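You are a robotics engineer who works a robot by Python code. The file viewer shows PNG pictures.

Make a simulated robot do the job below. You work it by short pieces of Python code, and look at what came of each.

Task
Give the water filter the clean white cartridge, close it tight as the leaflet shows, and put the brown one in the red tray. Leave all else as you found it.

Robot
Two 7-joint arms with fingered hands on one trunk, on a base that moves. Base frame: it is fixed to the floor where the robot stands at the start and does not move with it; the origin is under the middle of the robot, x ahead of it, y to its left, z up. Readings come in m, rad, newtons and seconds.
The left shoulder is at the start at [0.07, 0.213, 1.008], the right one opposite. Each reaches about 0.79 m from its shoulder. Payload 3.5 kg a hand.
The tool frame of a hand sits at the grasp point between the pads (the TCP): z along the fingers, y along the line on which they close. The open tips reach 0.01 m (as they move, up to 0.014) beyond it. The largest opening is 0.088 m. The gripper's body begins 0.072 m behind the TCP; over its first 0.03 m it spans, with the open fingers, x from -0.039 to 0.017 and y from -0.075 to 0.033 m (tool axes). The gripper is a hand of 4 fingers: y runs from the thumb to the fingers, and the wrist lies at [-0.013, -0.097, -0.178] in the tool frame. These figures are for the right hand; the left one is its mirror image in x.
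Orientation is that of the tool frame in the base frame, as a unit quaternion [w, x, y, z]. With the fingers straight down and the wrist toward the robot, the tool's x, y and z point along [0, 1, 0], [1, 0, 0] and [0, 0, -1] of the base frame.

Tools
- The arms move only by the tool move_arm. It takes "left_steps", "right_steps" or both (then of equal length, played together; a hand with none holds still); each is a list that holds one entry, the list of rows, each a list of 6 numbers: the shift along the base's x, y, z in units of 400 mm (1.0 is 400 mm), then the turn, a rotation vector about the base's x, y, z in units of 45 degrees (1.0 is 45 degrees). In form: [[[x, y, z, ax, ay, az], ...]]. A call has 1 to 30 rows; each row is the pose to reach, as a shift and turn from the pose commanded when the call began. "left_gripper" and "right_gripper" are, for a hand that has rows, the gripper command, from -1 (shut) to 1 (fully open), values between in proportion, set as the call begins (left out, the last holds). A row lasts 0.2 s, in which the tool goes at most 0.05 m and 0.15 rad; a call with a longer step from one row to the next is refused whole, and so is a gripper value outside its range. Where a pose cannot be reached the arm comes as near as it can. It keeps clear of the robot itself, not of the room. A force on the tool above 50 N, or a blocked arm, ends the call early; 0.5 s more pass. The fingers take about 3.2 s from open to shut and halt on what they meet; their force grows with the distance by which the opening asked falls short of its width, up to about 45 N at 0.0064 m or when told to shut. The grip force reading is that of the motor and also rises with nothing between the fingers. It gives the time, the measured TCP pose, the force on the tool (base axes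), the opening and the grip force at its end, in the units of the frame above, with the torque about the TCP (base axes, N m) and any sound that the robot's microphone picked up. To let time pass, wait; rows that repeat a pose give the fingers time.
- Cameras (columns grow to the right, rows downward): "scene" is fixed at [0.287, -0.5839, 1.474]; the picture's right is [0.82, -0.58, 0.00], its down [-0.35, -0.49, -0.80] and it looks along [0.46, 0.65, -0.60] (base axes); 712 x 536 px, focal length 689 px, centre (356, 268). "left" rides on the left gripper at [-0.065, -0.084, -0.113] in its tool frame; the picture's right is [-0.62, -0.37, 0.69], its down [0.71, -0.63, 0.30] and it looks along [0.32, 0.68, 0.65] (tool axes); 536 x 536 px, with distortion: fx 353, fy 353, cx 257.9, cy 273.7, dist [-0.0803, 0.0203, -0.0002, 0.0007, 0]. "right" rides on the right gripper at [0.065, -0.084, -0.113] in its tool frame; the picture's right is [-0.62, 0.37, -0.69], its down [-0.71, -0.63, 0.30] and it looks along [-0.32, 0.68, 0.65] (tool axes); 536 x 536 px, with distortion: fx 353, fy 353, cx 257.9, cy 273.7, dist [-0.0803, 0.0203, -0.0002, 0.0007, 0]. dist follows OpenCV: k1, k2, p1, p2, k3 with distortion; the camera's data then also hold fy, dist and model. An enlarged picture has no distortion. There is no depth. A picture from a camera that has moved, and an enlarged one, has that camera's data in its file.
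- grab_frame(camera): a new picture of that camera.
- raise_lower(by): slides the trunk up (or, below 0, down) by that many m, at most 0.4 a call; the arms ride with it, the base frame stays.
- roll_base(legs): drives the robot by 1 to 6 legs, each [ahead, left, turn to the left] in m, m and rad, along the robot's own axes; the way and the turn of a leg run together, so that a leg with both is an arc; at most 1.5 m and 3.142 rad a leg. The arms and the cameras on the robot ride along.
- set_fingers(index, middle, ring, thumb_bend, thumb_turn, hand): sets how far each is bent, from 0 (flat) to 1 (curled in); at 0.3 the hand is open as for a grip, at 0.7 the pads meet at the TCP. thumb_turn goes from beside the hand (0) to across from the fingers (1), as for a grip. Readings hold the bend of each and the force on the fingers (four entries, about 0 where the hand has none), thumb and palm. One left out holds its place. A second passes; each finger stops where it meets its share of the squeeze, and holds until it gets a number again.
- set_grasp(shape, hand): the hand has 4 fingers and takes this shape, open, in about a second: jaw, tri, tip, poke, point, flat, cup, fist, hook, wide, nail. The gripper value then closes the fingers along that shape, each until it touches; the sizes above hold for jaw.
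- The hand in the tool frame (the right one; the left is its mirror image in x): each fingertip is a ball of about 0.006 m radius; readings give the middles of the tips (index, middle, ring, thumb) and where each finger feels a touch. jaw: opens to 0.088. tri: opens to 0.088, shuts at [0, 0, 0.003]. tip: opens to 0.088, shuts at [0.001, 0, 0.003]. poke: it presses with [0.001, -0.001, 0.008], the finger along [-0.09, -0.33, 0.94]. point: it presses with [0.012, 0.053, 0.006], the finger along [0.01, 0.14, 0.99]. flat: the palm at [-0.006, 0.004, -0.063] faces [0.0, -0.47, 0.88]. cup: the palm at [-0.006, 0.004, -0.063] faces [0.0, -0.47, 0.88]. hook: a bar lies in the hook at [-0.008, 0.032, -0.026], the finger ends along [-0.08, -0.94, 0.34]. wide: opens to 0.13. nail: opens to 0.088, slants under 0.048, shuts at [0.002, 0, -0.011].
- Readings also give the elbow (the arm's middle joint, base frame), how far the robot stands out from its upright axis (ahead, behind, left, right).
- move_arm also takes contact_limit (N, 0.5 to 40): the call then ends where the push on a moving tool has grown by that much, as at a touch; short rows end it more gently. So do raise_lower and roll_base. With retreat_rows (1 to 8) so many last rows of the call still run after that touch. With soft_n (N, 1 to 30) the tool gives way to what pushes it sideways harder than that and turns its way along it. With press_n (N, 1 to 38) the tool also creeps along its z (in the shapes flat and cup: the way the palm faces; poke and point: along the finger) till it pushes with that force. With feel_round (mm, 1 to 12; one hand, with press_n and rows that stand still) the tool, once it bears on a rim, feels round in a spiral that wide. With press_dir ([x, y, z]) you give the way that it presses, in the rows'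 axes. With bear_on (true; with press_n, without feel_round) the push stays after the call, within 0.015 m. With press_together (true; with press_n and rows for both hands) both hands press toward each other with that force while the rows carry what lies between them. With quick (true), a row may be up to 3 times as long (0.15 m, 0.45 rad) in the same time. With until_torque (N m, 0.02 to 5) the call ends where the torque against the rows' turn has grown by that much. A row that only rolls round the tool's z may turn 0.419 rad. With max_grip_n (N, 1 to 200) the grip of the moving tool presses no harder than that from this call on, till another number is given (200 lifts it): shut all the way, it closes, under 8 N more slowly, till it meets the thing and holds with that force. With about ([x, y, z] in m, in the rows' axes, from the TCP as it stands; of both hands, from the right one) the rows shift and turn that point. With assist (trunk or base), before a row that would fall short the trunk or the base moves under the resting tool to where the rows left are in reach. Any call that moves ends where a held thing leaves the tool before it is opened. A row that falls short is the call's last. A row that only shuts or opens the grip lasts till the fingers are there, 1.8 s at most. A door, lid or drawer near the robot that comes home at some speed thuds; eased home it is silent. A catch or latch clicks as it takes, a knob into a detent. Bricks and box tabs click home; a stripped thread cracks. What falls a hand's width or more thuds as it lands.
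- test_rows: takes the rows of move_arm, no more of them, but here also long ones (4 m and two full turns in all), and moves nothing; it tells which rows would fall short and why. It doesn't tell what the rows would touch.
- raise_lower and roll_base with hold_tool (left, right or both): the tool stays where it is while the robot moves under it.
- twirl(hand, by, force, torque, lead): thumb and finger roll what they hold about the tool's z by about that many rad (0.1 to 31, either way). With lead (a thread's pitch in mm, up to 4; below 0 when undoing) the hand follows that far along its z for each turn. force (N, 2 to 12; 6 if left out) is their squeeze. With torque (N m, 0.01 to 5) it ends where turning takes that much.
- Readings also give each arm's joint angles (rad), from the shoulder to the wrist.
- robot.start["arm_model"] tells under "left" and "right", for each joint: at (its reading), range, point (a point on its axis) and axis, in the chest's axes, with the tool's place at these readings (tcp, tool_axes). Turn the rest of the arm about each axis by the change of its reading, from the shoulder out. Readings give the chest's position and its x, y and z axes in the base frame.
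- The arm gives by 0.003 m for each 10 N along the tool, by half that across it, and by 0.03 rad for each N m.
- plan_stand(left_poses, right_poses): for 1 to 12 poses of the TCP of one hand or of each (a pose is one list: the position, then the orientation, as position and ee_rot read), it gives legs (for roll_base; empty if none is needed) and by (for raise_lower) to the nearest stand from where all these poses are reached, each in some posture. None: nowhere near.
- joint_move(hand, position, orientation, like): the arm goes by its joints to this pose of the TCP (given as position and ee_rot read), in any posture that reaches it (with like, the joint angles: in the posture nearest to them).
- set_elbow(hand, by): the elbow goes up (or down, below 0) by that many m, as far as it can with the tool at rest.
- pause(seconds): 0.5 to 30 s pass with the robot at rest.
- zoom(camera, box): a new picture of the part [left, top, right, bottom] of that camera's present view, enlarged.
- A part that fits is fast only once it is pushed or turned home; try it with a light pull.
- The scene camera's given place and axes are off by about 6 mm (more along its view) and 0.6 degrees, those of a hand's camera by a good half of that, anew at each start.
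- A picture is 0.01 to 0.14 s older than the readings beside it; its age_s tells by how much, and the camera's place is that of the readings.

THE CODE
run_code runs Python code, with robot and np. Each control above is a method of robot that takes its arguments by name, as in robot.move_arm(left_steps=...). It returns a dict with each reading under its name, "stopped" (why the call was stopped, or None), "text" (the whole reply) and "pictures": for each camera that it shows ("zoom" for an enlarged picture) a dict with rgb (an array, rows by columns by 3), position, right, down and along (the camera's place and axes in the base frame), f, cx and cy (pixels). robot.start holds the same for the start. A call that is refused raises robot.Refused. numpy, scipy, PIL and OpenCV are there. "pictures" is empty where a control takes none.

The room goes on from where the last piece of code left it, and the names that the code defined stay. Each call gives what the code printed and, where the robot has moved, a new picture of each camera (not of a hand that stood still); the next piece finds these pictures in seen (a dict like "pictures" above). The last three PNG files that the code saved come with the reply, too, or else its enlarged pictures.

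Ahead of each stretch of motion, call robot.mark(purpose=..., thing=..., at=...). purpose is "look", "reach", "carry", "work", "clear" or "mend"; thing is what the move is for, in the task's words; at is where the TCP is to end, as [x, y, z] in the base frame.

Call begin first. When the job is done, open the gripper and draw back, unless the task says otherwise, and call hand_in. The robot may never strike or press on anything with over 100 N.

Request:
begin()

```text
The code runs in /workdir/runs/start0.
time: 0.0
left_position: [0.4449, 0.3258, 0.9827]
left_ee_rot: [0.0, 0.707, 0.707, 0.0]
left_wrist_force: [0.0, -0.6, -1.0]
left_wrist_torque: [-0.01, 0.0, 0.0]
left_opening: 0.0876
left_gripper_force: 0.0
left_shape: jaw
left_bend: [0.3, 0.3, 0.3, 0.3, 0.97]
left_finger forces: [0.1, 0.1, 0.1, 0.1, 0.1, 0.0]
left_fingertips: [[-0.0047, 0.0488, 0.002], [0.0096, 0.0503, 0.003], [0.0232, 0.0499, -0.0004], [0.0006, -0.0501, 0.0012]]
left_joint angles: [2.943, -0.171, -0.744, 2.098, -0.674, -0.332, -0.201]
left_elbow: [0.1494, 0.1824, 1.2928]
right_position: [0.5117, -0.1889, 0.9737]
right_ee_rot: [-0.001, 0.707, 0.707, -0.001]
right_wrist_force: [0.2, -0.2, 0.2]
right_wrist_torque: [0.0, -0.03, 0.01]
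right_opening: 0.0877
right_gripper_force: 0.2
right_shape: jaw
right_bend: [0.3, 0.3, 0.3, 0.3, 0.97]
right_finger forces: [0.0, 0.0, 0.0, 0.0, 0.0, 0.0]
right_fingertips: [[0.0061, 0.0497, 0.0018], [-0.0092, 0.0499, 0.0025], [-0.0224, 0.0498, 0.0001], [0.0001, -0.0494, 0.0016]]
right_joint angles: [2.957, 0.002, 0.047, 1.979, 0.038, -0.33, 0.017]
right_elbow: [0.1514, -0.2109, 1.2912]
trunk travel left (down, up): [-0.571, 0.269]
robot x, y, heading: [0.0005, 0.0009, -0.001]
stands out: [0.576, 0.265, 0.381, 0.266]
chest position: [0.002, 0.0001, 1.0081]
chest axes: [[1.0, 0.0, -0.0023], [0.0, 1.0, -0.0003], [0.0023, 0.0003, 1.0]]
at 0 s; pictures: scene, right, left
```

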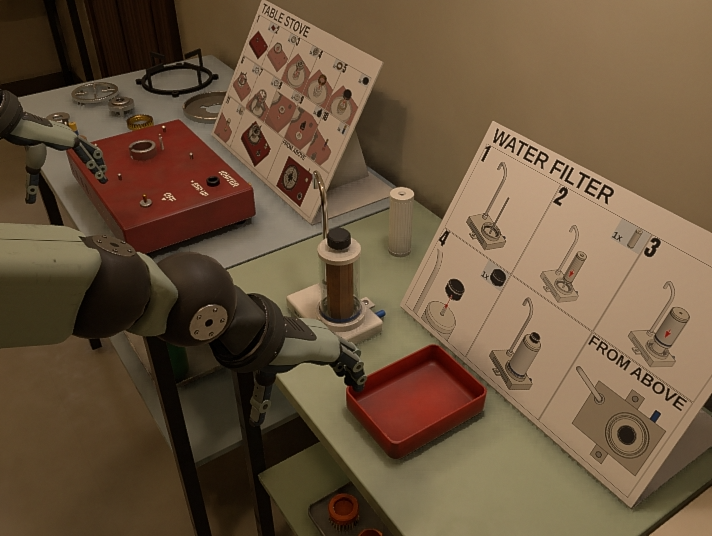

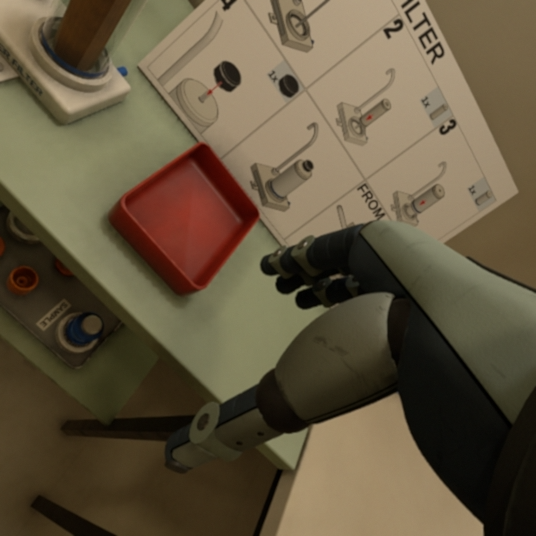

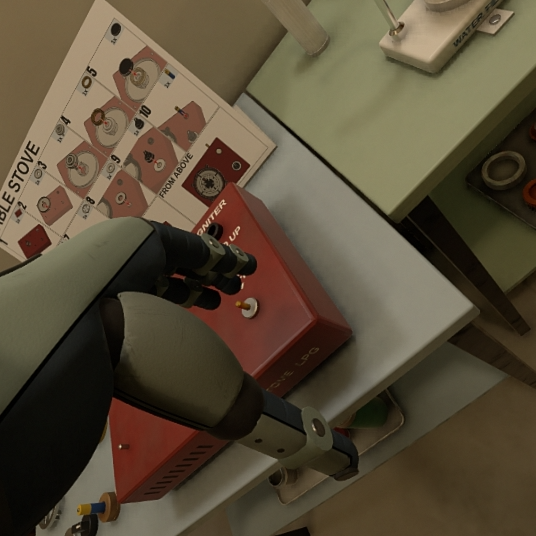

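```python
from PIL import Image
import os
print(os.getcwd())
def sv(p,name):
    Image.fromarray(np.asarray(p['rgb']).astype('uint8')).save(name)
Z={}
def zm(cam,box,name):
    r=robot.zoom(camera=cam,box=box); p=r['pictures']['zoom']; sv(p,name+'.png'); Z[name]=p
    print(name,{k:v for k,v in p.items() if k!='rgb'}, p['rgb'].shape); return p
zm('scene',[420,120,712,340],'a1')
zm('scene',[400,220,712,510],'a2')
zm('scene',[270,160,440,360],'a3')
print(robot.start.keys())
print({k:{kk:vv for kk,vv in v.items() if kk!='rgb'} for k,v in robot.start['pictures'].items()})
print(robot.start['arm_model'])
```

```text
/workdir/runs/start0
a1 {'position': array([ 0.287 , -0.5839,  1.474 ]), 'right': array([ 0.8172, -0.5764,  0.    ]), 'down': array([-0.3482, -0.4937, -0.7969]), 'along': array([ 0.4593,  0.6512, -0.6041]), 'f': 1679.7, 'cx': -155.3, 'cy': 360.6, 'age_s': 0.034} (536, 712, 3)
a2 {'position': array([ 0.287 , -0.5839,  1.474 ]), 'right': array([ 0.8172, -0.5764,  0.    ]), 'down': array([-0.3482, -0.4937, -0.7969]), 'along': array([ 0.4593,  0.6512, -0.6041]), 'f': 1274.2, 'cx': 54.0, 'cy': 88.7, 'age_s': 0.034} (536, 712, 3)
a3 {'position': array([ 0.287 , -0.5839,  1.474 ]), 'right': array([ 0.8172, -0.5764,  0.    ]), 'down': array([-0.3482, -0.4937, -0.7969]), 'along': array([ 0.4593,  0.6512, -0.6041]), 'f': 1847.6, 'cx': 358.7, 'cy': 289.4, 'age_s': 0.034} (536, 712, 3)
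dict_keys(['stopped', 'text', 'time', 'left_position', 'left_ee_rot', 'left_wrist_force', 'left_wrist_torque', 'left_opening', 'left_gripper_force', 'left_shape', 'left_bend', 'left_finger forces', 'left_fingertips', 'left_joint angles', 'left_elbow', 'right_position', 'right_ee_rot', 'right_wrist_force', 'right_wrist_torque', 'right_opening', 'right_gripper_force', 'right_shape', 'right_bend', 'right_finger forces', 'right_fingertips', 'right_joint angles', 'right_elbow', 'trunk travel left (down, up)', 'robot x, y, heading', 'stands out', 'chest position', 'chest axes', 'pictures', 'arm_model'])
{'scene': {'position': array([ 0.287 , -0.5839,  1.474 ]), 'right': array([ 0.8172, -0.5764,  0.    ]), 'down': array([-0.3482, -0.4937, -0.7969]), 'along': array([ 0.4593,  0.6512, -0.6041]), 'f': 689.4, 'cx': 356.0, 'cy': 268.0, 'age_s': 0.034}, 'right': {'position': array([ 0.427 , -0.1252,  1.0863]), 'right': array([ 0.3682, -0.6204,  0.6926]), 'down': array([-0.6303, -0.7141, -0.3045]), 'along': array([ 0.6835, -0.3243, -0.6539]), 'f': 353.0, 'cx': 257.9, 'cy': 273.7, 'fy': 353.0, 'dist': array([-0.0803,  0.0203, -0.0002,  0.0007,  0.    ]), 'model': 'radial', 'age_s': 0.027}, 'left': {'position': array([0.3603, 0.2611, 1.0956]), 'right': array([-0.3688, -0.6202, -0.6924]), 'down': array([-0.6302,  0.7143, -0.3043]), 'along': array([ 0.6833,  0.3241, -0.6542]), 'f': 353.0, 'cx': 257.9, 'cy': 273.7, 'fy': 353.0, 'dist': array([-0.0803,  0.0203, -0.0002,  0.0007,  0.    ]), 'model': 'radial', 'age_s': 0.026}}
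{'left': {'at': [2.94263, -0.17069, -0.74299, 2.09789, -0.673, -0.33179, -0.20071], 'range': [[-1.15192, 2.96706], [-0.40143, 2.56563], [-2.56563, 2.56563], [0.03491, 2.51327], [-1.46608, 1.46608], [-2.00713, 2.00713], [-3.00197, 3.00197]], 'point': [[0.0677, 0.1451, 0.0004], [0.0677, 0.2126, 0.0004], [0.0847, 0.1976, 0.0859], [0.146, 0.1817, 0.2847], [0.2828, 0.3338, 0.1947], [0.3425, 0.3385, 0.1542], [0.3758, 0.3385, 0.1104]], 'axis': [[0.0, -1.0, -0.0003], [-0.9807, -0.0001, 0.1954], [-0.1925, 0.1701, -0.9664], [-0.639, 0.7257, 0.255], [0.5409, 0.1883, 0.8197], [0.1588, -0.9799, 0.1203], [-0.6047, -0.0003, 0.7964]], 'slides': [False, False, False, False, False, False, False], 'tcp': [0.4401, 0.326, -0.0233], 'tool_axes': [[-0.0001, 1.0, 0.0003], [1.0, 0.0001, 0.0037], [0.0037, 0.0003, -1.0]]}, 'right': {'at': [2.95641, 0.00262, 0.04677, 1.97955, 0.03787, -0.33004, 0.01763], 'range': [[-1.15192, 2.96706], [-0.40143, 2.56563], [-2.56563, 2.56563], [0.03491, 2.51327], [-1.46608, 1.46608], [-2.00713, 2.00713], [-3.00197, 3.00197]], 'point': [[0.0677, -0.1457, 0.0003], [0.0677, -0.2132, 0.0003], [0.0838, -0.2134, 0.0873], [0.1497, -0.2126, 0.2852], [0.3496, -0.2024, 0.1857], [0.4096, -0.202, 0.1453], [0.4429, -0.202, 0.1015]], 'axis': [[0.0, -1.0, -0.0003], [0.9833, 0.0, -0.1819], [0.1819, -0.0028, 0.9833], [-0.0454, 0.9989, 0.0113], [-0.5573, -0.016, -0.8301], [0.014, -0.9999, 0.0098], [0.6048, 0.0006, -0.7964]], 'slides': [False, False, False, False, False, False, False], 'tcp': [0.5071, -0.1893, -0.0321], 'tool_axes': [[0.0, 1.0, 0.0008], [1.0, 0.0, 0.0037], [0.0037, 0.0008, -1.0]]}}
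at 0 s; pictures: a1.png, a2.png, a3.png
```

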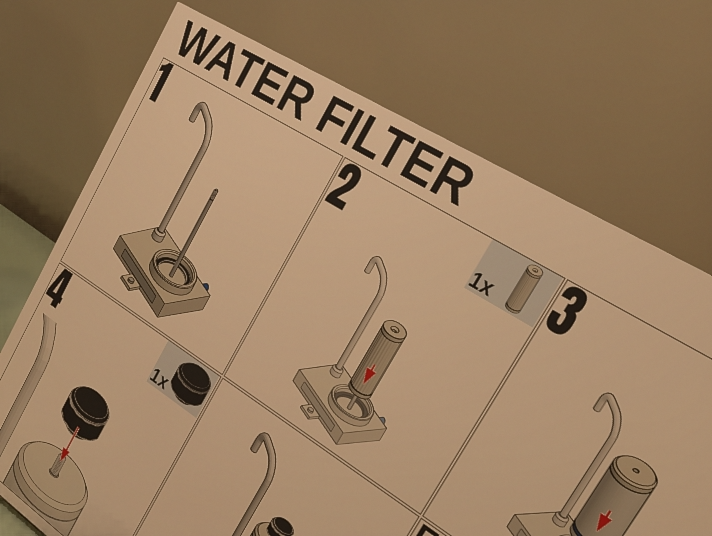

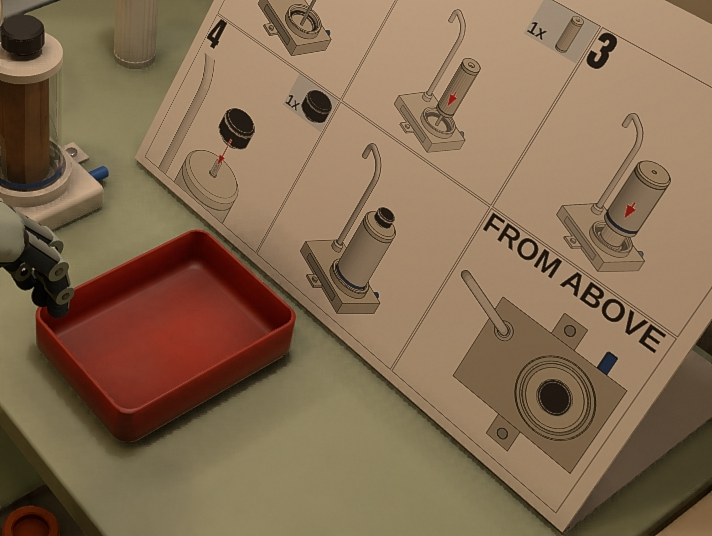

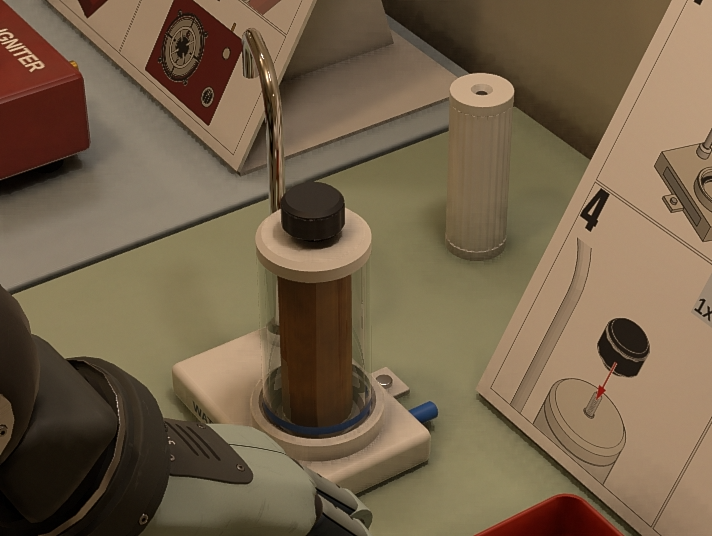

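```python
zm('scene',[300,210,380,290],'b1')
zm('scene',[280,270,390,360],'b2')
zm('scene',[405,235,515,345],'b3')
```

```text
b1 {'position': array([ 0.287 , -0.5839,  1.474 ]), 'right': array([ 0.8172, -0.5764,  0.    ]), 'down': array([-0.3482, -0.4937, -0.7969]), 'along': array([ 0.4593,  0.6512, -0.6041]), 'f': 4619.1, 'cx': 463.2, 'cy': 388.6, 'age_s': 0.034} (536, 712, 3)
b2 {'position': array([ 0.287 , -0.5839,  1.474 ]), 'right': array([ 0.8172, -0.5764,  0.    ]), 'down': array([-0.3482, -0.4937, -0.7969]), 'along': array([ 0.4593,  0.6512, -0.6041]), 'f': 4105.8, 'cx': 481.1, 'cy': -11.9, 'age_s': 0.034} (536, 712, 3)
b3 {'position': array([ 0.287 , -0.5839,  1.474 ]), 'right': array([ 0.8172, -0.5764,  0.    ]), 'down': array([-0.3482, -0.4937, -0.7969]), 'along': array([ 0.4593,  0.6512, -0.6041]), 'f': 3359.3, 'cx': -150.8, 'cy': 160.8, 'age_s': 0.034} (536, 712, 3)
at 0 s; pictures: b1.png, b2.png, b3.png
```

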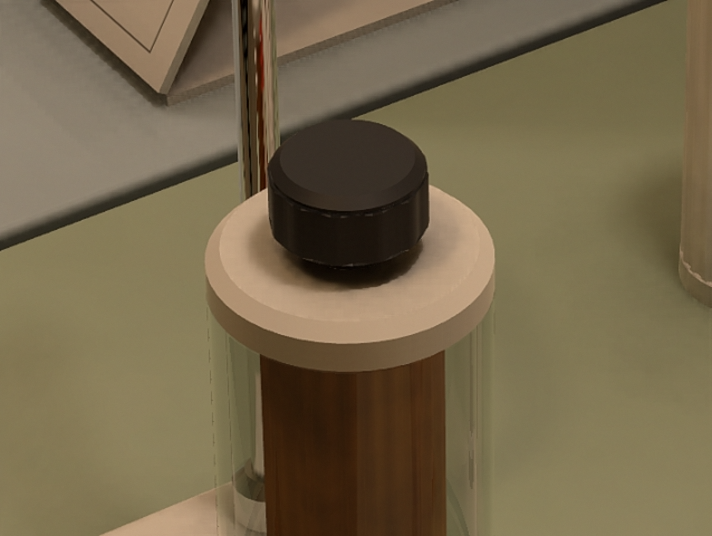

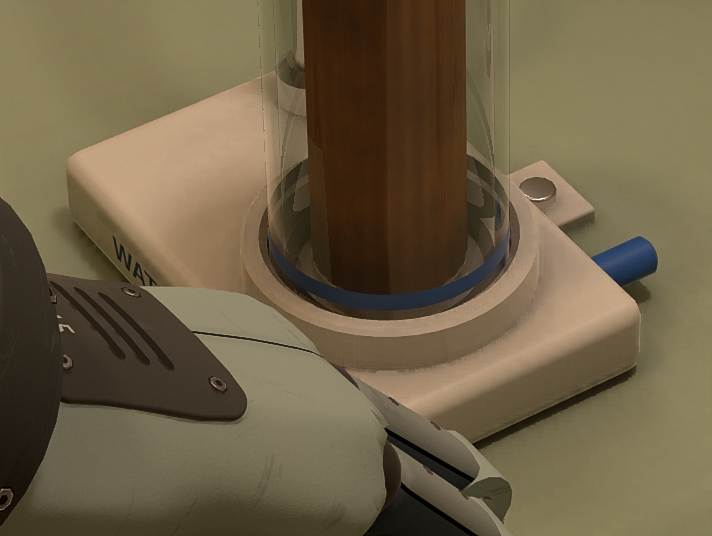

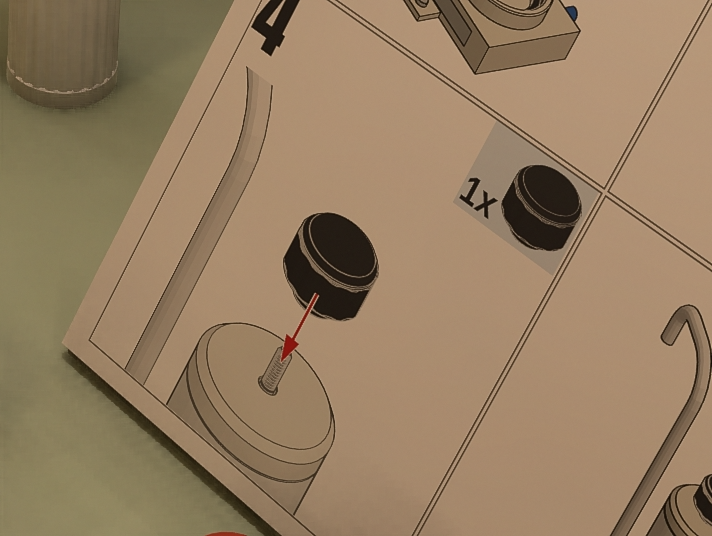

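```python
zm('right',[0,0,160,160],'c1')
zm('left',[240,0,536,200],'c2')
zm('scene',[360,175,450,265],'c3')
```

```text
c1 {'position': array([ 0.427 , -0.1252,  1.0863]), 'right': array([ 0.3682, -0.6204,  0.6926]), 'down': array([-0.6303, -0.7141, -0.3045]), 'along': array([ 0.6835, -0.3243, -0.6539]), 'f': 1055.1, 'cx': 832.1, 'cy': 880.5, 'age_s': 0.027} (536, 536, 3)
c2 {'position': array([0.3603, 0.2611, 1.0956]), 'right': array([-0.3688, -0.6202, -0.6924]), 'down': array([-0.6302,  0.7143, -0.3043]), 'along': array([ 0.6833,  0.3241, -0.6542]), 'f': 594.9, 'cx': 31.7, 'cy': 509.7, 'age_s': 0.026} (536, 536, 3)
c3 {'position': array([ 0.287 , -0.5839,  1.474 ]), 'right': array([ 0.8172, -0.5764,  0.    ]), 'down': array([-0.3482, -0.4937, -0.7969]), 'along': array([ 0.4593,  0.6512, -0.6041]), 'f': 4105.8, 'cx': 64.2, 'cy': 553.9, 'age_s': 0.034} (536, 712, 3)
at 0 s; pictures: c1.png, c2.png, c3.png
```

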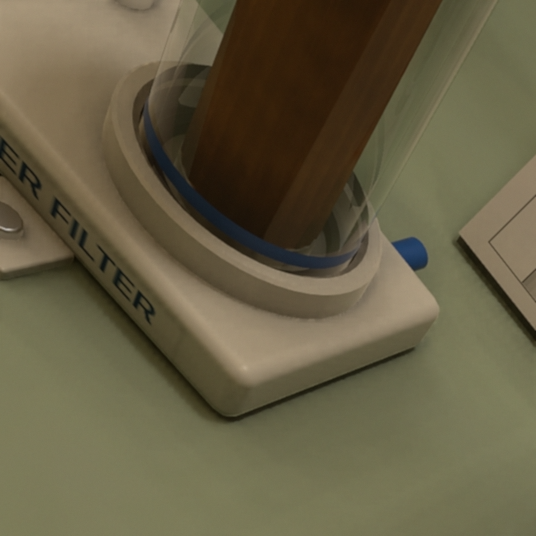

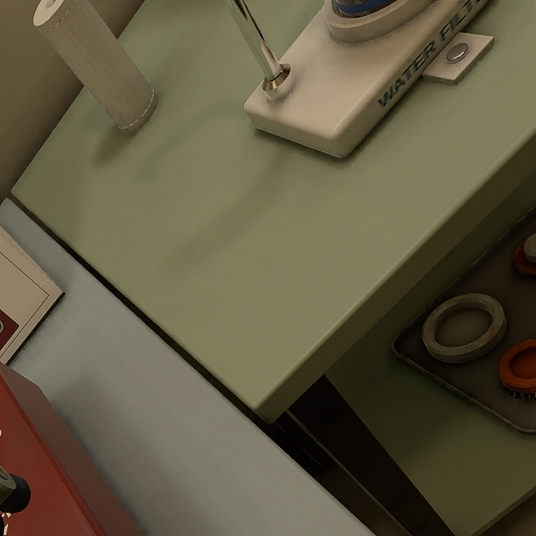

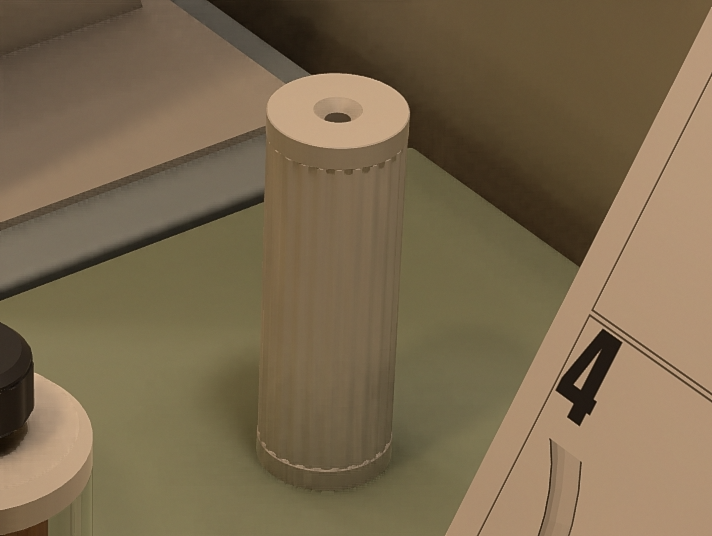

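```python
zm('scene',[450,150,560,260],'d1')
zm('scene',[520,205,650,315],'d2')
zm('right',[380,100,520,240],'d3')
```

```text
d1 {'position': array([ 0.287 , -0.5839,  1.474 ]), 'right': array([ 0.8172, -0.5764,  0.    ]), 'down': array([-0.3482, -0.4937, -0.7969]), 'along': array([ 0.4593,  0.6512, -0.6041]), 'f': 3359.3, 'cx': -370.0, 'cy': 575.0, 'age_s': 0.034} (536, 712, 3)
d2 {'position': array([ 0.287 , -0.5839,  1.474 ]), 'right': array([ 0.8172, -0.5764,  0.    ]), 'down': array([-0.3482, -0.4937, -0.7969]), 'along': array([ 0.4593,  0.6512, -0.6041]), 'f': 3359.3, 'cx': -759.9, 'cy': 307.0, 'age_s': 0.034} (536, 712, 3)
d3 {'position': array([ 0.427 , -0.1252,  1.0863]), 'right': array([ 0.3682, -0.6204,  0.6926]), 'down': array([-0.6303, -0.7141, -0.3045]), 'along': array([ 0.6835, -0.3243, -0.6539]), 'f': 1232.6, 'cx': -430.5, 'cy': 647.8, 'age_s': 0.027} (536, 536, 3)
at 0 s; pictures: d1.png, d2.png, d3.png
```

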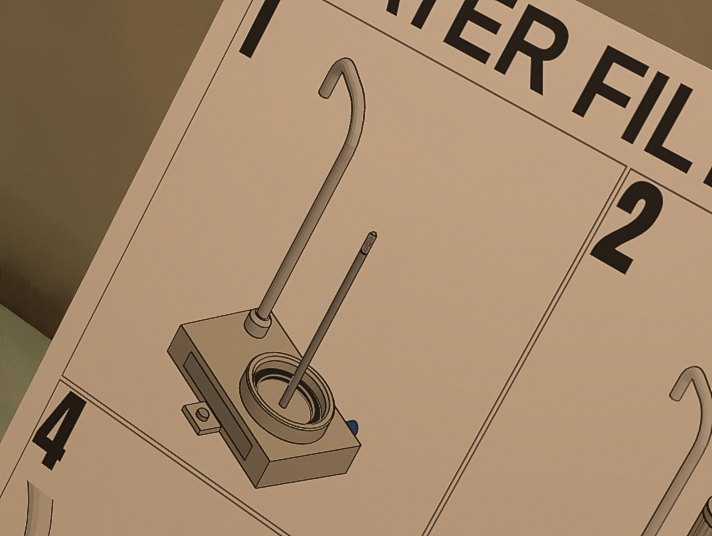

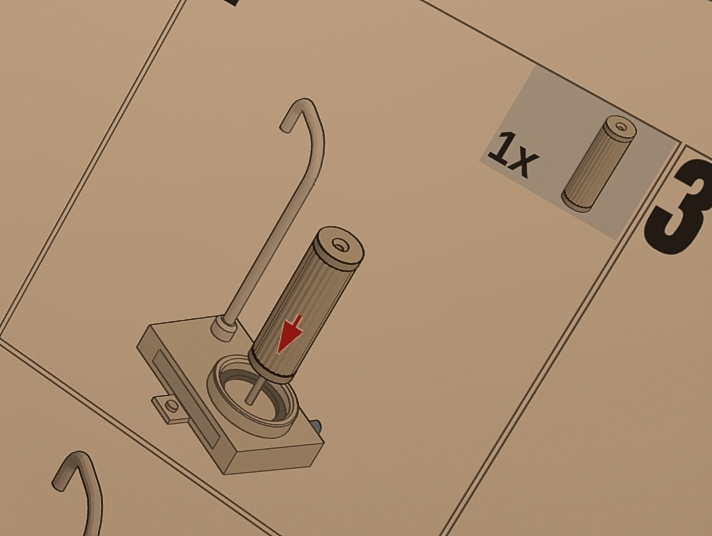

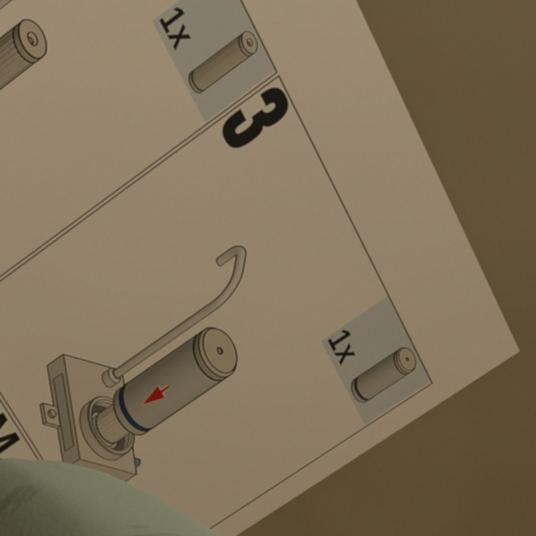

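```python
import cv2
from scipy.spatial.transform import Rotation as Rot
from scipy.optimize import least_squares
np.set_printoptions(precision=4,suppress=True,linewidth=150)
def camR(p): return np.array([p['right'],p['down'],p['along']],float)
def Kd(p):
    K=np.array([[p['f'],0,p['cx']],[0,p.get('fy',p['f']),p['cy']],[0,0,1.]]); d=np.array(p['dist'],float) if p.get('dist') is not None else np.zeros(5); return K,d
def ray(p,uv):
    K,d=Kd(p); n=cv2.undistortPoints(np.array([[uv]],float),K,d)[0,0]
    v=camR(p).T@np.array([n[0],n[1],1.]); return np.array(p['position'],float),v/np.linalg.norm(v)
def proj(p,X):
    X=np.atleast_2d(X); K,d=Kd(p); c=(camR(p)@(X-np.array(p['position'])).T).T
    return cv2.projectPoints(c.astype(float),np.zeros(3),np.zeros(3),K,d)[0][:,0]
def tri(*obs):
    A=np.zeros((3,3));b=np.zeros(3);rs=[]
    for p,uv in obs:
        o,v=ray(p,uv);M=np.eye(3)-np.outer(v,v);A+=M;b+=M@o;rs.append((o,M))
    X=np.linalg.solve(A,b); return X,[round(float(np.linalg.norm(M@(X-o))),4) for o,M in rs]
def onz(p,uv,z):
    o,v=ray(p,uv); return o+v*(z-o[2])/v[2]
S0=robot.start['pictures']
print('pipe end',tri((Z['b2'],(650,255)),(Z['c1'],(420,253))))
print('base far -y bottom',tri((Z['b2'],(635,368)),(Z['c1'],(415,347))))
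print('front screw',tri((Z['c2'],(458,52)),(Z['c1'],(3,220))))
print('base near +y bottom',tri((Z['c2'],(341,158)),(Z['b2'],(73,222))))
print('table corner',tri((Z['c2'],(10,195)),(Z['c3'],(412,148))))
print('white top',tri((Z['c2'],(50,3)),(Z['c3'],(338,109))))
print('leaflet corner',tri((Z['c1'],(459,235)),(Z['b3'],(63,345))))
print('spout base',tri((Z['c2'],(276,76)),(Z['b2'],(303,68))))
```

```text
pipe end (array([ 0.7438, -0.0054,  0.8324]), [0.0033, 0.0033])
base far -y bottom (array([ 0.7232, -0.0267,  0.8229]), [0.0034, 0.0034])
front screw (array([0.6494, 0.0468, 0.8024]), [0.0001, 0.0001])
base near +y bottom (array([0.6565, 0.1159, 0.8074]), [0.0017, 0.0017])
table corner (array([1.0011, 0.2422, 0.806 ]), [0.0014, 0.0014])
white top (array([0.8789, 0.1312, 0.9176]), [0.0006, 0.0006])
leaflet corner (array([ 0.776 , -0.0004,  0.8255]), [0.0038, 0.0038])
spout base (array([0.7148, 0.0996, 0.839 ]), [0.0003, 0.0003])
at 0 s; pictures: none, as the robot has not moved
```

```python
zt=0.805
sc=S0['scene'];L0=S0['left'];R0=S0['right']
for n,p,uv in [('green near-left corner',L0,(397,220)),('green edge',L0,(536,68)),('grey near-right corner',L0,(479,310)),('grey edge',L0,(170,536)),
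  ('green edge R',R0,(0,180)),('green near-right corner',R0,(295,470)),('green edge scene',sc,(407,536)),('grey corner far-left',sc,(212,55)),
  ('leaflet left',sc,(401,305)),('leaflet right',sc,(631,508)),('stove leaflet right',sc,(313,224))]:
    print(n,onz(p,uv,zt))
for n,uv in [('tray',(346,387)),('tray',(435,342)),('tray',(489,389)),('tray',(394,446))]:
    print(n,onz(sc,uv,zt+0.028))
for n,uv in [('trayR',(107,213)),('trayR',(202,139)),('trayR',(262,217)),('trayR',(197,294))]:
    print(n,onz(R0,uv,zt+0.028))
print('leg floor',onz(R0,(63,428),0),onz(R0,(33,503),0),onz(L0,(525,332),0))
zm('scene',[0,250,360,536],'e1')
zm('scene',[290,160,370,240],'e2')
zm('left',[300,150,536,536],'e3')
```

```text
green near-left corner [0.5685 0.25   0.805 ]
green edge [0.5728 0.0834 0.805 ]
grey near-right corner [0.4574 0.261  0.805 ]
grey edge [0.4785 0.6877 0.805 ]
green edge R [ 0.5745 -0.0359  0.805 ]
green near-right corner [ 0.5628 -0.4234  0.805 ]
green edge scene [ 0.5684 -0.2789  0.805 ]
grey corner far-left [1.0276 1.1436 0.805 ]
leaflet left [0.7979 0.0233 0.805 ]
leaflet right [ 0.791  -0.3946  0.805 ]
stove leaflet right [0.8076 0.2851 0.805 ]
tray [ 0.6218 -0.0875  0.833 ]
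tray [ 0.7662 -0.0893  0.833 ]
tray [ 0.7659 -0.1933  0.833 ]
tray [ 0.615  -0.1945  0.833 ]
trayR [ 0.6049 -0.1054  0.833 ]
trayR [ 0.7667 -0.105   0.833 ]
trayR [ 0.7619 -0.2171  0.833 ]
trayR [ 0.6138 -0.2078  0.833 ]
leg floor [ 0.5963 -0.3922  0.    ] [ 0.4262 -0.4486  0.    ] [0.6077 0.2239 0.    ]
e1 {'position': array([ 0.287 , -0.5839,  1.474 ]), 'right': array([ 0.8172, -0.5764,  0.    ]), 'down': array([-0.3482, -0.4937, -0.7969]), 'along': array([ 0.4593,  0.6512, -0.6041]), 'f': 1292.0, 'cx': 667.2, 'cy': 33.7, 'age_s': 0.034} (536, 712, 3)
e2 {'position': array([ 0.287 , -0.5839,  1.474 ]), 'right': array([ 0.8172, -0.5764,  0.    ]), 'down': array([-0.3482, -0.4937, -0.7969]), 'along': array([ 0.4593,  0.6512, -0.6041]), 'f': 4619.1, 'cx': 530.2, 'cy': 723.6, 'age_s': 0.034} (536, 712, 3)
e3 {'position': array([0.3603, 0.2611, 1.0956]), 'right': array([-0.3688, -0.6202, -0.6924]), 'down': array([-0.6302,  0.7143, -0.3043]), 'along': array([ 0.6833,  0.3241, -0.6542]), 'f': 458.6, 'cx': 142.9, 'cy': 169.2, 'age_s': 0.026} (536, 536, 3)
at 0 s; pictures: e1.png, e2.png, e3.png
```

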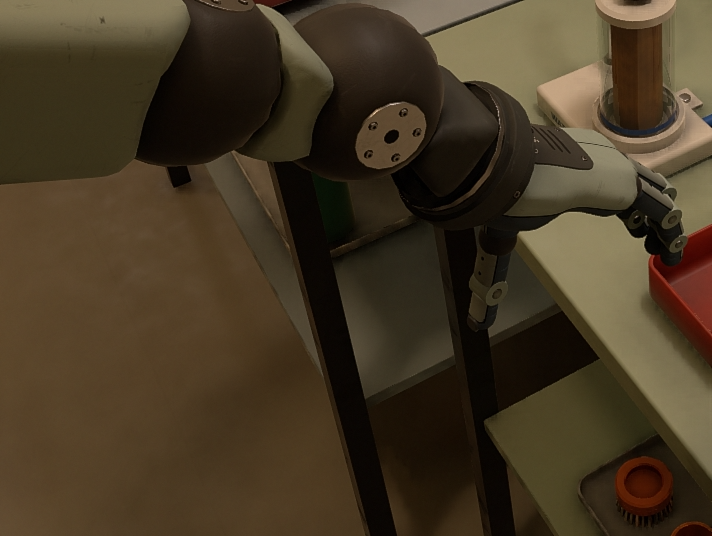

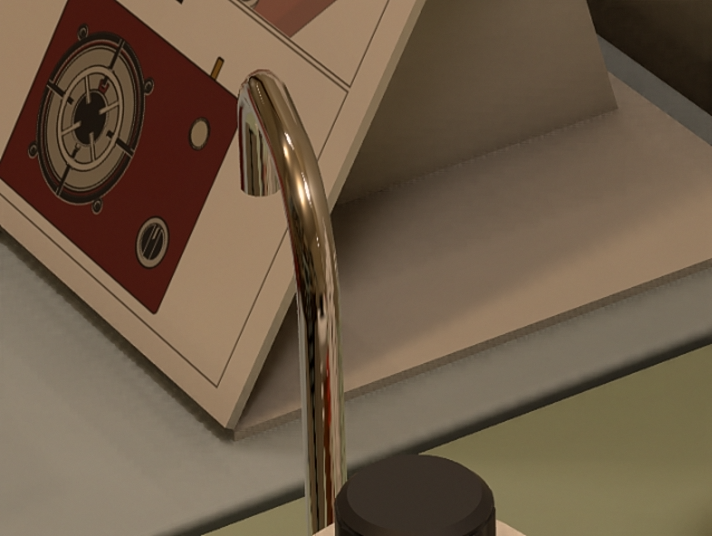

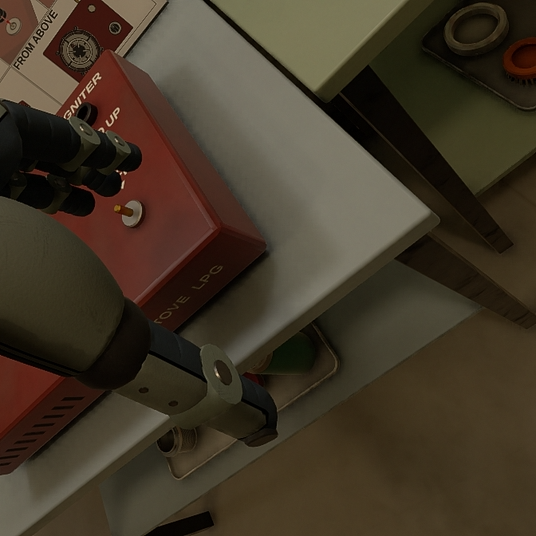

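```python
def Rq(q): return Rot.from_quat([q[1],q[2],q[3],q[0]])
def qR(R): q=R.as_quat(); return [float(q[3]),float(q[0]),float(q[1]),float(q[2])]
def tips(r,h): return np.array(r[h+'_position'])+Rq(r[h+'_ee_rot']).apply(np.array(r[h+'_fingertips']))
def gam(p,g=0.6): return np.ascontiguousarray((255*(np.asarray(p['rgb'])/255.)**g).astype('uint8'))
def drawballs(p,X,rad,name,g=0.6):
    im=gam(p,g)
    for x in X:
        uv=proj(p,x)[0]; d=(x-p['position'])@p['along']
        if d>0 and abs(uv).max()<5000: cv2.circle(im,(int(uv[0]*16),int(uv[1]*16)),int(16*rad*p['f']/d),(0,255,0),1,cv2.LINE_AA,4)
        print(name,uv)
    Image.fromarray(im).save(name+'.png'); return im
def zq(cam,box,name):
    p=robot.zoom(camera=cam,box=[float(b) for b in box])['pictures']['zoom']; p=dict(p); p['cam']=cam; Z[name]=p; return p
st=robot.start
a=drawballs(zq('scene',[240,335,380,440],'f1'),tips(st,'right'),0.006,'f1')
b=drawballs(zq('scene',[0,120,130,217],'f2'),tips(st,'left'),0.006,'f2')
c=drawballs(zq('right',[130,220,400,490],'f3'),tips(st,'right'),0.006,'f3')
d=drawballs(zq('left',[130,220,400,490],'f4'),tips(st,'left'),0.006,'f4')
os.remove('f3.png');os.remove('f4.png')
Image.fromarray(np.hstack([c,d])).save('f34.png')
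```

```text
f1 [554.572  201.8352]
f1 [600.308  250.7462]
f1 [639.818  283.8466]
f1 [127.7209 446.7216]
f2 [593.907  329.9563]
f2 [581.7052 309.3115]
f2 [559.9156 277.572 ]
f2 [195.6664 433.4176]
f3 [275.2832  73.4094]
f3 [306.6749 113.1623]
f3 [340.0943 143.4936]
f3 [104.108  431.7357]
f4 [229.0573  82.3561]
f4 [199.2691 116.6635]
f4 [162.8675 147.5543]
f4 [399.3189 441.3143]
at 0 s; pictures: f1.png, f2.png, f34.png
```

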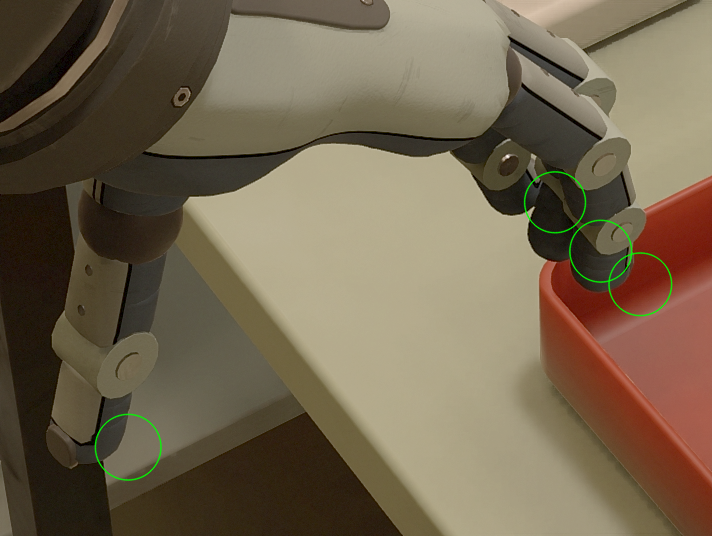

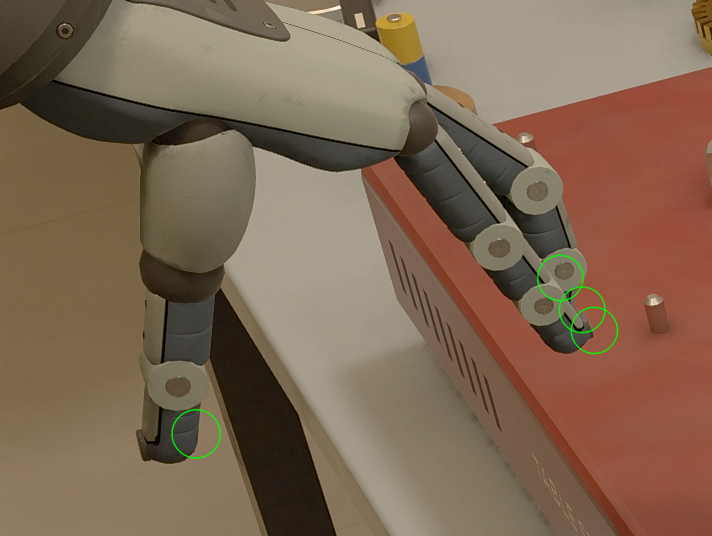

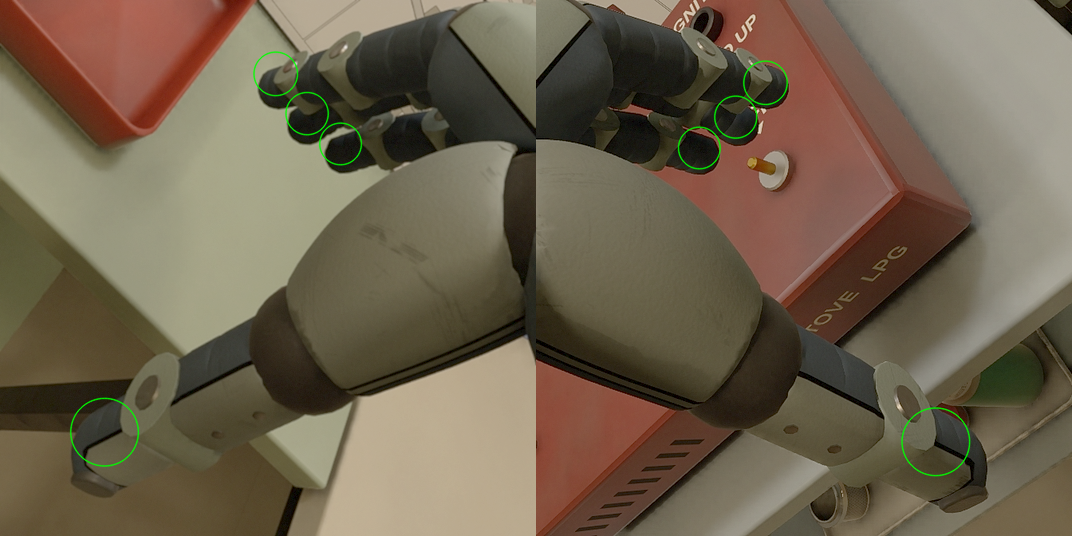

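```python
def grid(im,step=50):
    im=im.copy()
    for x in range(0,im.shape[1],step):
        cv2.line(im,(x,0),(x,6),(255,255,0),1); cv2.putText(im,str(x),(x+2,16),0,0.33,(255,255,0),1,cv2.LINE_AA)
    for y in range(0,im.shape[0],step):
        cv2.line(im,(0,y),(6,y),(255,255,0),1); cv2.putText(im,str(y),(8,y+4),0,0.33,(255,255,0),1,cv2.LINE_AA)
    return im
def show(ps,name,g=0.7):
    ims=[(gam(p,g) if isinstance(p,dict) else p) for p in ps]; Image.fromarray(np.hstack(ims)).save(name+'.png')
for k,c in dict(a1='scene',a2='scene',a3='scene',b1='scene',b2='scene',b3='scene',c1='right',c2='left',c3='scene',d1='scene',d2='scene',d3='right',e1='scene',e2='scene',e3='left').items():
    Z[k]=dict(Z[k]); Z[k]['cam']=c
for k in S0: Z[k+'0']=dict(S0[k],cam=k)
show([zq('right',[130,0,310,180],'g1')],'g1')
show([zq('left',[160,80,300,220],'g2')],'g2')
show([zq('left',[360,0,536,176],'g3')],'g3')
```

```text
at 0 s; pictures: g1.png, g2.png, g3.png
```

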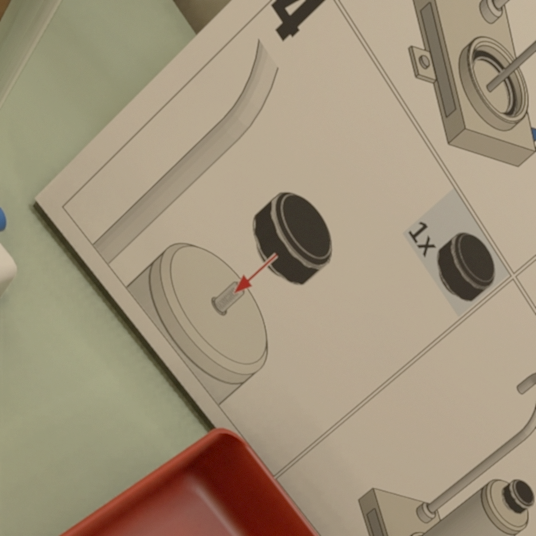

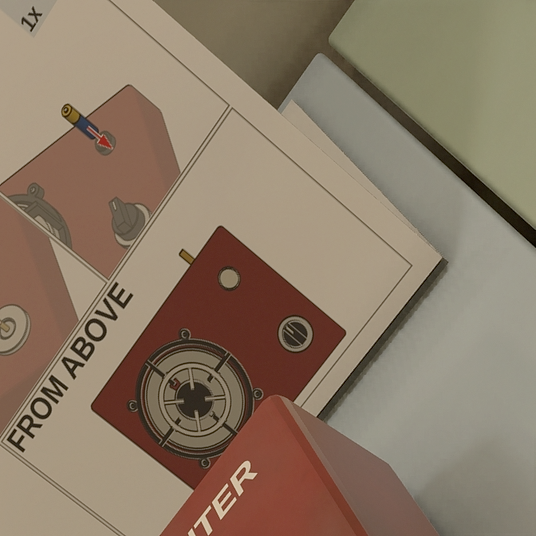

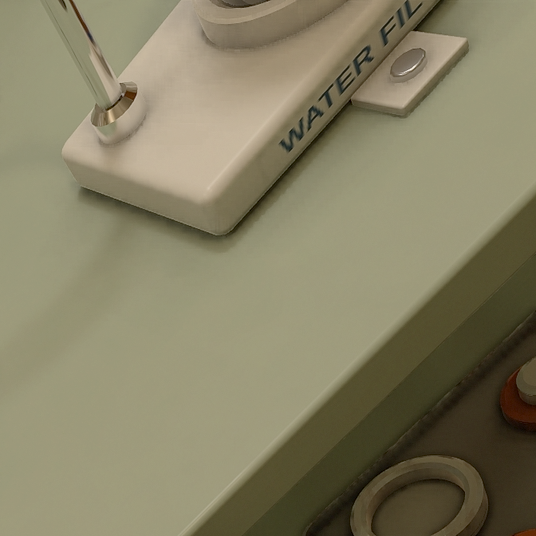

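```python
NT={'right':np.array([[0.005,0.049,0.002],[-0.009,0.05,0.003],[-0.023,0.05,0],[0,-0.05,0.001]])}
NT['left']=NT['right']*[-1,1,1]
def ntips(r,h): return np.array(r[h+'_position'])+Rq(r[h+'_ee_rot']).apply(NT[h])
CAL={k:np.zeros(6) for k in ['scene','right','left']}
def cor(p,cal=None):
    if isinstance(p,str): p=Z[p]
    d=(cal or CAL)[p['cam']]; R=camR(p); U,_,Vt=np.linalg.svd(R); R=U@Vt
    q=dict(p); q['position']=np.array(p['position'])+R.T@d[:3]; R2=Rot.from_rotvec(d[3:]).as_matrix()@R
    q['right'],q['down'],q['along']=R2; return q
tr,tl=ntips(st,'right'),ntips(st,'left')
KN=[('f1',(513,186),tr[0],6),('f1',(557,233),tr[1],6),('f1',(600,265),tr[2],6),('f1',(92,432),tr[3],12),
    ('f2',(567,331),tl[0],5),('f2',(172,440),tl[3],8),
    ('f3',(280,87),tr[0],4),('f3',(308,123),tr[1],4),('f3',(346,152),tr[2],4),('f3',(103,452),tr[3],12),
    ('f4',(231,88),tl[0],4),('f4',(201,123),tl[1],4),('f4',(163,153),tl[2],4),('f4',(415,462),tl[3],12)]
PT={'lf_corner':[('b3',(89,340)),('g1',(63,207))],
    'lf_cross':[('b3',(604,193)),('g1',(513,276))],
    'lf_arrow':[('b3',(281,362)),('g1',(235,293))],
    'lf_hole':[('a1',(636,470)),('d3',(219,351))],
    'lf_top23':[('d2',(682,144)),('d3',(274,73))],
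    'st_corner':[('e2',(219,386)),('g2',(412,265))],
    'st_burn':[('e2',(90,118)),('g2',(194,399))],
    'st_butt':[('e2',(199,132)),('g2',(229,277))],
    'fscrew':[('g3',(407,62)),('c1',(3,217))],
    'tcorner':[('g2',(329,39)),('c3',(412,148))],
    'wtop':[('c2',(50,3)),('c3',(338,109))],
    'pipe':[('b2',(650,255)),('c1',(420,253))],
}
def bundle(verbose=True):
    names=list(PT); X0=[tri(*[(cor(k),uv) for k,uv in PT[n]])[0] for n in names]
    def un(x): return {'scene':x[:6],'right':x[6:12],'left':x[12:18]},x[18:].reshape(-1,3)
    def res(x):
        cal,X=un(x); C={}; r=[cal['scene'][:3]/[.004,.004,.007],cal['scene'][3:]/.008]
        for h in ['right','left']: r+=[cal[h][:3]/.003,cal[h][3:]/.005]
        def g(k):
            if k not in C: C[k]=cor(k,cal)
            return C[k]
        for k,uv,P,s in KN: r.append((proj(g(k),P)[0]-uv)/s)
        for n,P in zip(names,X):
            for k,uv in PT[n]: r.append((proj(g(k),P)[0]-uv)/2.0)
        return np.concatenate(r)
    s=least_squares(res,np.concatenate([CAL['scene'],CAL['right'],CAL['left'],np.ravel(X0)]),x_scale=0.003)
    cal,X=un(s.x); CAL.update(cal); sd=np.sqrt(np.diag(np.linalg.inv(s.jac.T@s.jac)))
    if verbose:
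        print('cost',s.cost,len(s.fun)); print(CAL)
        for i,(n,P) in enumerate(zip(names,X)): print(n,P,sd[18+3*i:21+3*i],[np.round(proj(cor(k),P)[0]-uv,1).tolist() for k,uv in PT[n]])
    return dict(zip(names,X))
W=bundle()
```

```text
cost 5.646358113234317 94
{'scene': array([ 0.0062,  0.0004, -0.0093,  0.0028, -0.0036, -0.0065]), 'right': array([-0.0009, -0.0018, -0.0003, -0.0043, -0.0006, -0.0004]), 'left': array([-0.0003, -0.0017,  0.0024, -0.0009,  0.0001, -0.0008])}
lf_corner [ 0.7996 -0.0003  0.8151] [0.0034 0.0026 0.0034] [[-0.0, 0.4], [0.2, -0.5]]
lf_cross [ 0.8634 -0.1333  0.9268] [0.003  0.0014 0.002 ] [[-0.0, -0.0], [-0.0, 0.0]]
lf_arrow [ 0.8159 -0.0664  0.8444] [0.003  0.0018 0.0027] [[0.0, -0.0], [-0.0, 0.1]]
lf_hole [ 0.8974 -0.3402  0.9894] [0.0032 0.0015 0.0019] [[-0.0, 0.3], [0.1, -0.2]]
lf_top23 [ 0.9279 -0.2674  1.039 ] [0.0033 0.0013 0.0017] [[0.0, 0.1], [0.0, -0.1]]
st_corner [0.813  0.2846 0.8132] [0.0024 0.0021 0.0022] [[-0.1, 0.5], [-0.6, -0.2]]
st_burn [0.8326 0.3786 0.8438] [0.0027 0.0025 0.0023] [[0.0, -0.4], [0.6, 0.2]]
st_butt [0.8393 0.332  0.8588] [0.0025 0.0023 0.0021] [[-0.0, 0.2], [-0.2, -0.1]]
fscrew [0.6493 0.0491 0.8057] [0.0024 0.0016 0.0025] [[0.1, 0.1], [0.0, -0.1]]
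tcorner [1.0136 0.2374 0.8011] [0.0037 0.0027 0.0029] [[-0.2, -0.1], [-0.0, 0.1]]
wtop [0.8909 0.1275 0.9126] [0.0025 0.0022 0.0021] [[0.7, 0.2], [0.0, -0.3]]
pipe [0.7638 0.0038 0.8149] [0.0031 0.0026 0.0033] [[0.0, -0.1], [-0.1, 0.1]]
at 0 s; pictures: none, as the robot has not moved
```

```python
def circ(c,r,n=90,ax=None):
    t=np.linspace(0,2*np.pi,n+1); P=np.c_[r*np.cos(t),r*np.sin(t),0*t]
    if ax is not None:
        ax=np.array(ax,float)/np.linalg.norm(ax); P=Rot.align_vectors([ax],[[0,0,1]])[0].apply(P)
    return np.array(c)+P
def over(k,polys,g=0.7,dots=True):
    p=cor(k); im=gam(p,g)
    for P in polys:
        uv=proj(p,P)
        if len(uv)==1: cv2.drawMarker(im,tuple(int(round(v)) for v in uv[0]),(255,0,0),cv2.MARKER_CROSS,9,1); continue
        if dots:
            for u in uv[::2]:
                if abs(u).max()<5000: cv2.circle(im,(int(u[0]*16),int(u[1]*16)),12,(0,255,0),-1,cv2.LINE_AA,4)
        else: cv2.polylines(im,[np.int32(uv*16)],False,(0,255,0),1,cv2.LINE_AA,4)
    return im
def sil_d(k,uv,c,ax=(0,0,1)):
    o,v=ray(cor(k),uv); n=np.cross(v,ax); n/=np.linalg.norm(n); return abs((np.array(c)-o)@n)
brown=[('b1',(261,365)),('b1',(446,360)),('b1',(266,530)),('b1',(447,530)),('b2',(302,10)),('b2',(466,10)),('b2',(311,230)),('b2',(467,230)),
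       ('c1',(235,3)),('c1',(192,165)),('c1',(441,3)),('c1',(335,205))]
ring=[('b2',(241,243)),('b2',(540,243)),('b2',(395,338)),('c1',(300,295)),('c1',(381,245)),('c1',(170,230)),('g3',(232,25)),('g3',(275,12))]
def res(x):
    c=np.array([x[0],x[1],0]); r=[sil_d(k,uv,c)-x[2] for k,uv in brown]
    r+=[np.linalg.norm(onz(cor(k),uv,x[3])[:2]-x[:2])-x[4] for k,uv in ring]
    return np.array(r)
s=least_squares(res,[0.7,0.02,0.018,0.84,0.033]); print(s.x,s.fun*1000)
AX=s.x[:2]
def zat(k,uv,xy):
    o,v=ray(cor(k),uv); t=((np.array(xy)-o[:2])@v[:2])/(v[:2]@v[:2]); return o+v*t
print('knob top',zat('b1',(348,157),AX),'lid top',zat('b1',(350,244),AX))
print('spout base',tri((cor('g3'),(114,97)),(cor('b2'),(305,62))))
def fm(AX,zk,zl):
    return [circ([*AX,zk],0.0132),circ([*AX,zk-0.0025],0.0157),circ([*AX,zk-0.015],0.0157),circ([*AX,zl],0.026),circ([*AX,zl-0.003],0.029),circ([*AX,zl-0.010],0.029),circ([*AX,s.x[3]],s.x[4])]
m=fm(AX,zat('b1',(348,157),AX)[2],zat('b1',(350,244),AX)[2])
show([over('b1',m)],'o1');show([over('b2',m),over('c1',m)],'o2')
```

```text
[0.7027 0.0269 0.0184 0.8334 0.0362] [ 0.5533  0.0329  0.7845  0.0064  0.7726  0.0042  0.58   -0.1069 -0.104  -3.9459  0.5873  0.8355 -0.2754 -0.427  -2.4435 -0.3716  0.3427  1.7787
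  1.1835  0.2126]
knob top [0.7023 0.0271 0.9673] lid top [0.7023 0.0271 0.9464]
spout base (array([0.7237, 0.0954, 0.8353]), [0.0002, 0.0002])
at 0 s; pictures: o1.png, o2.png
```

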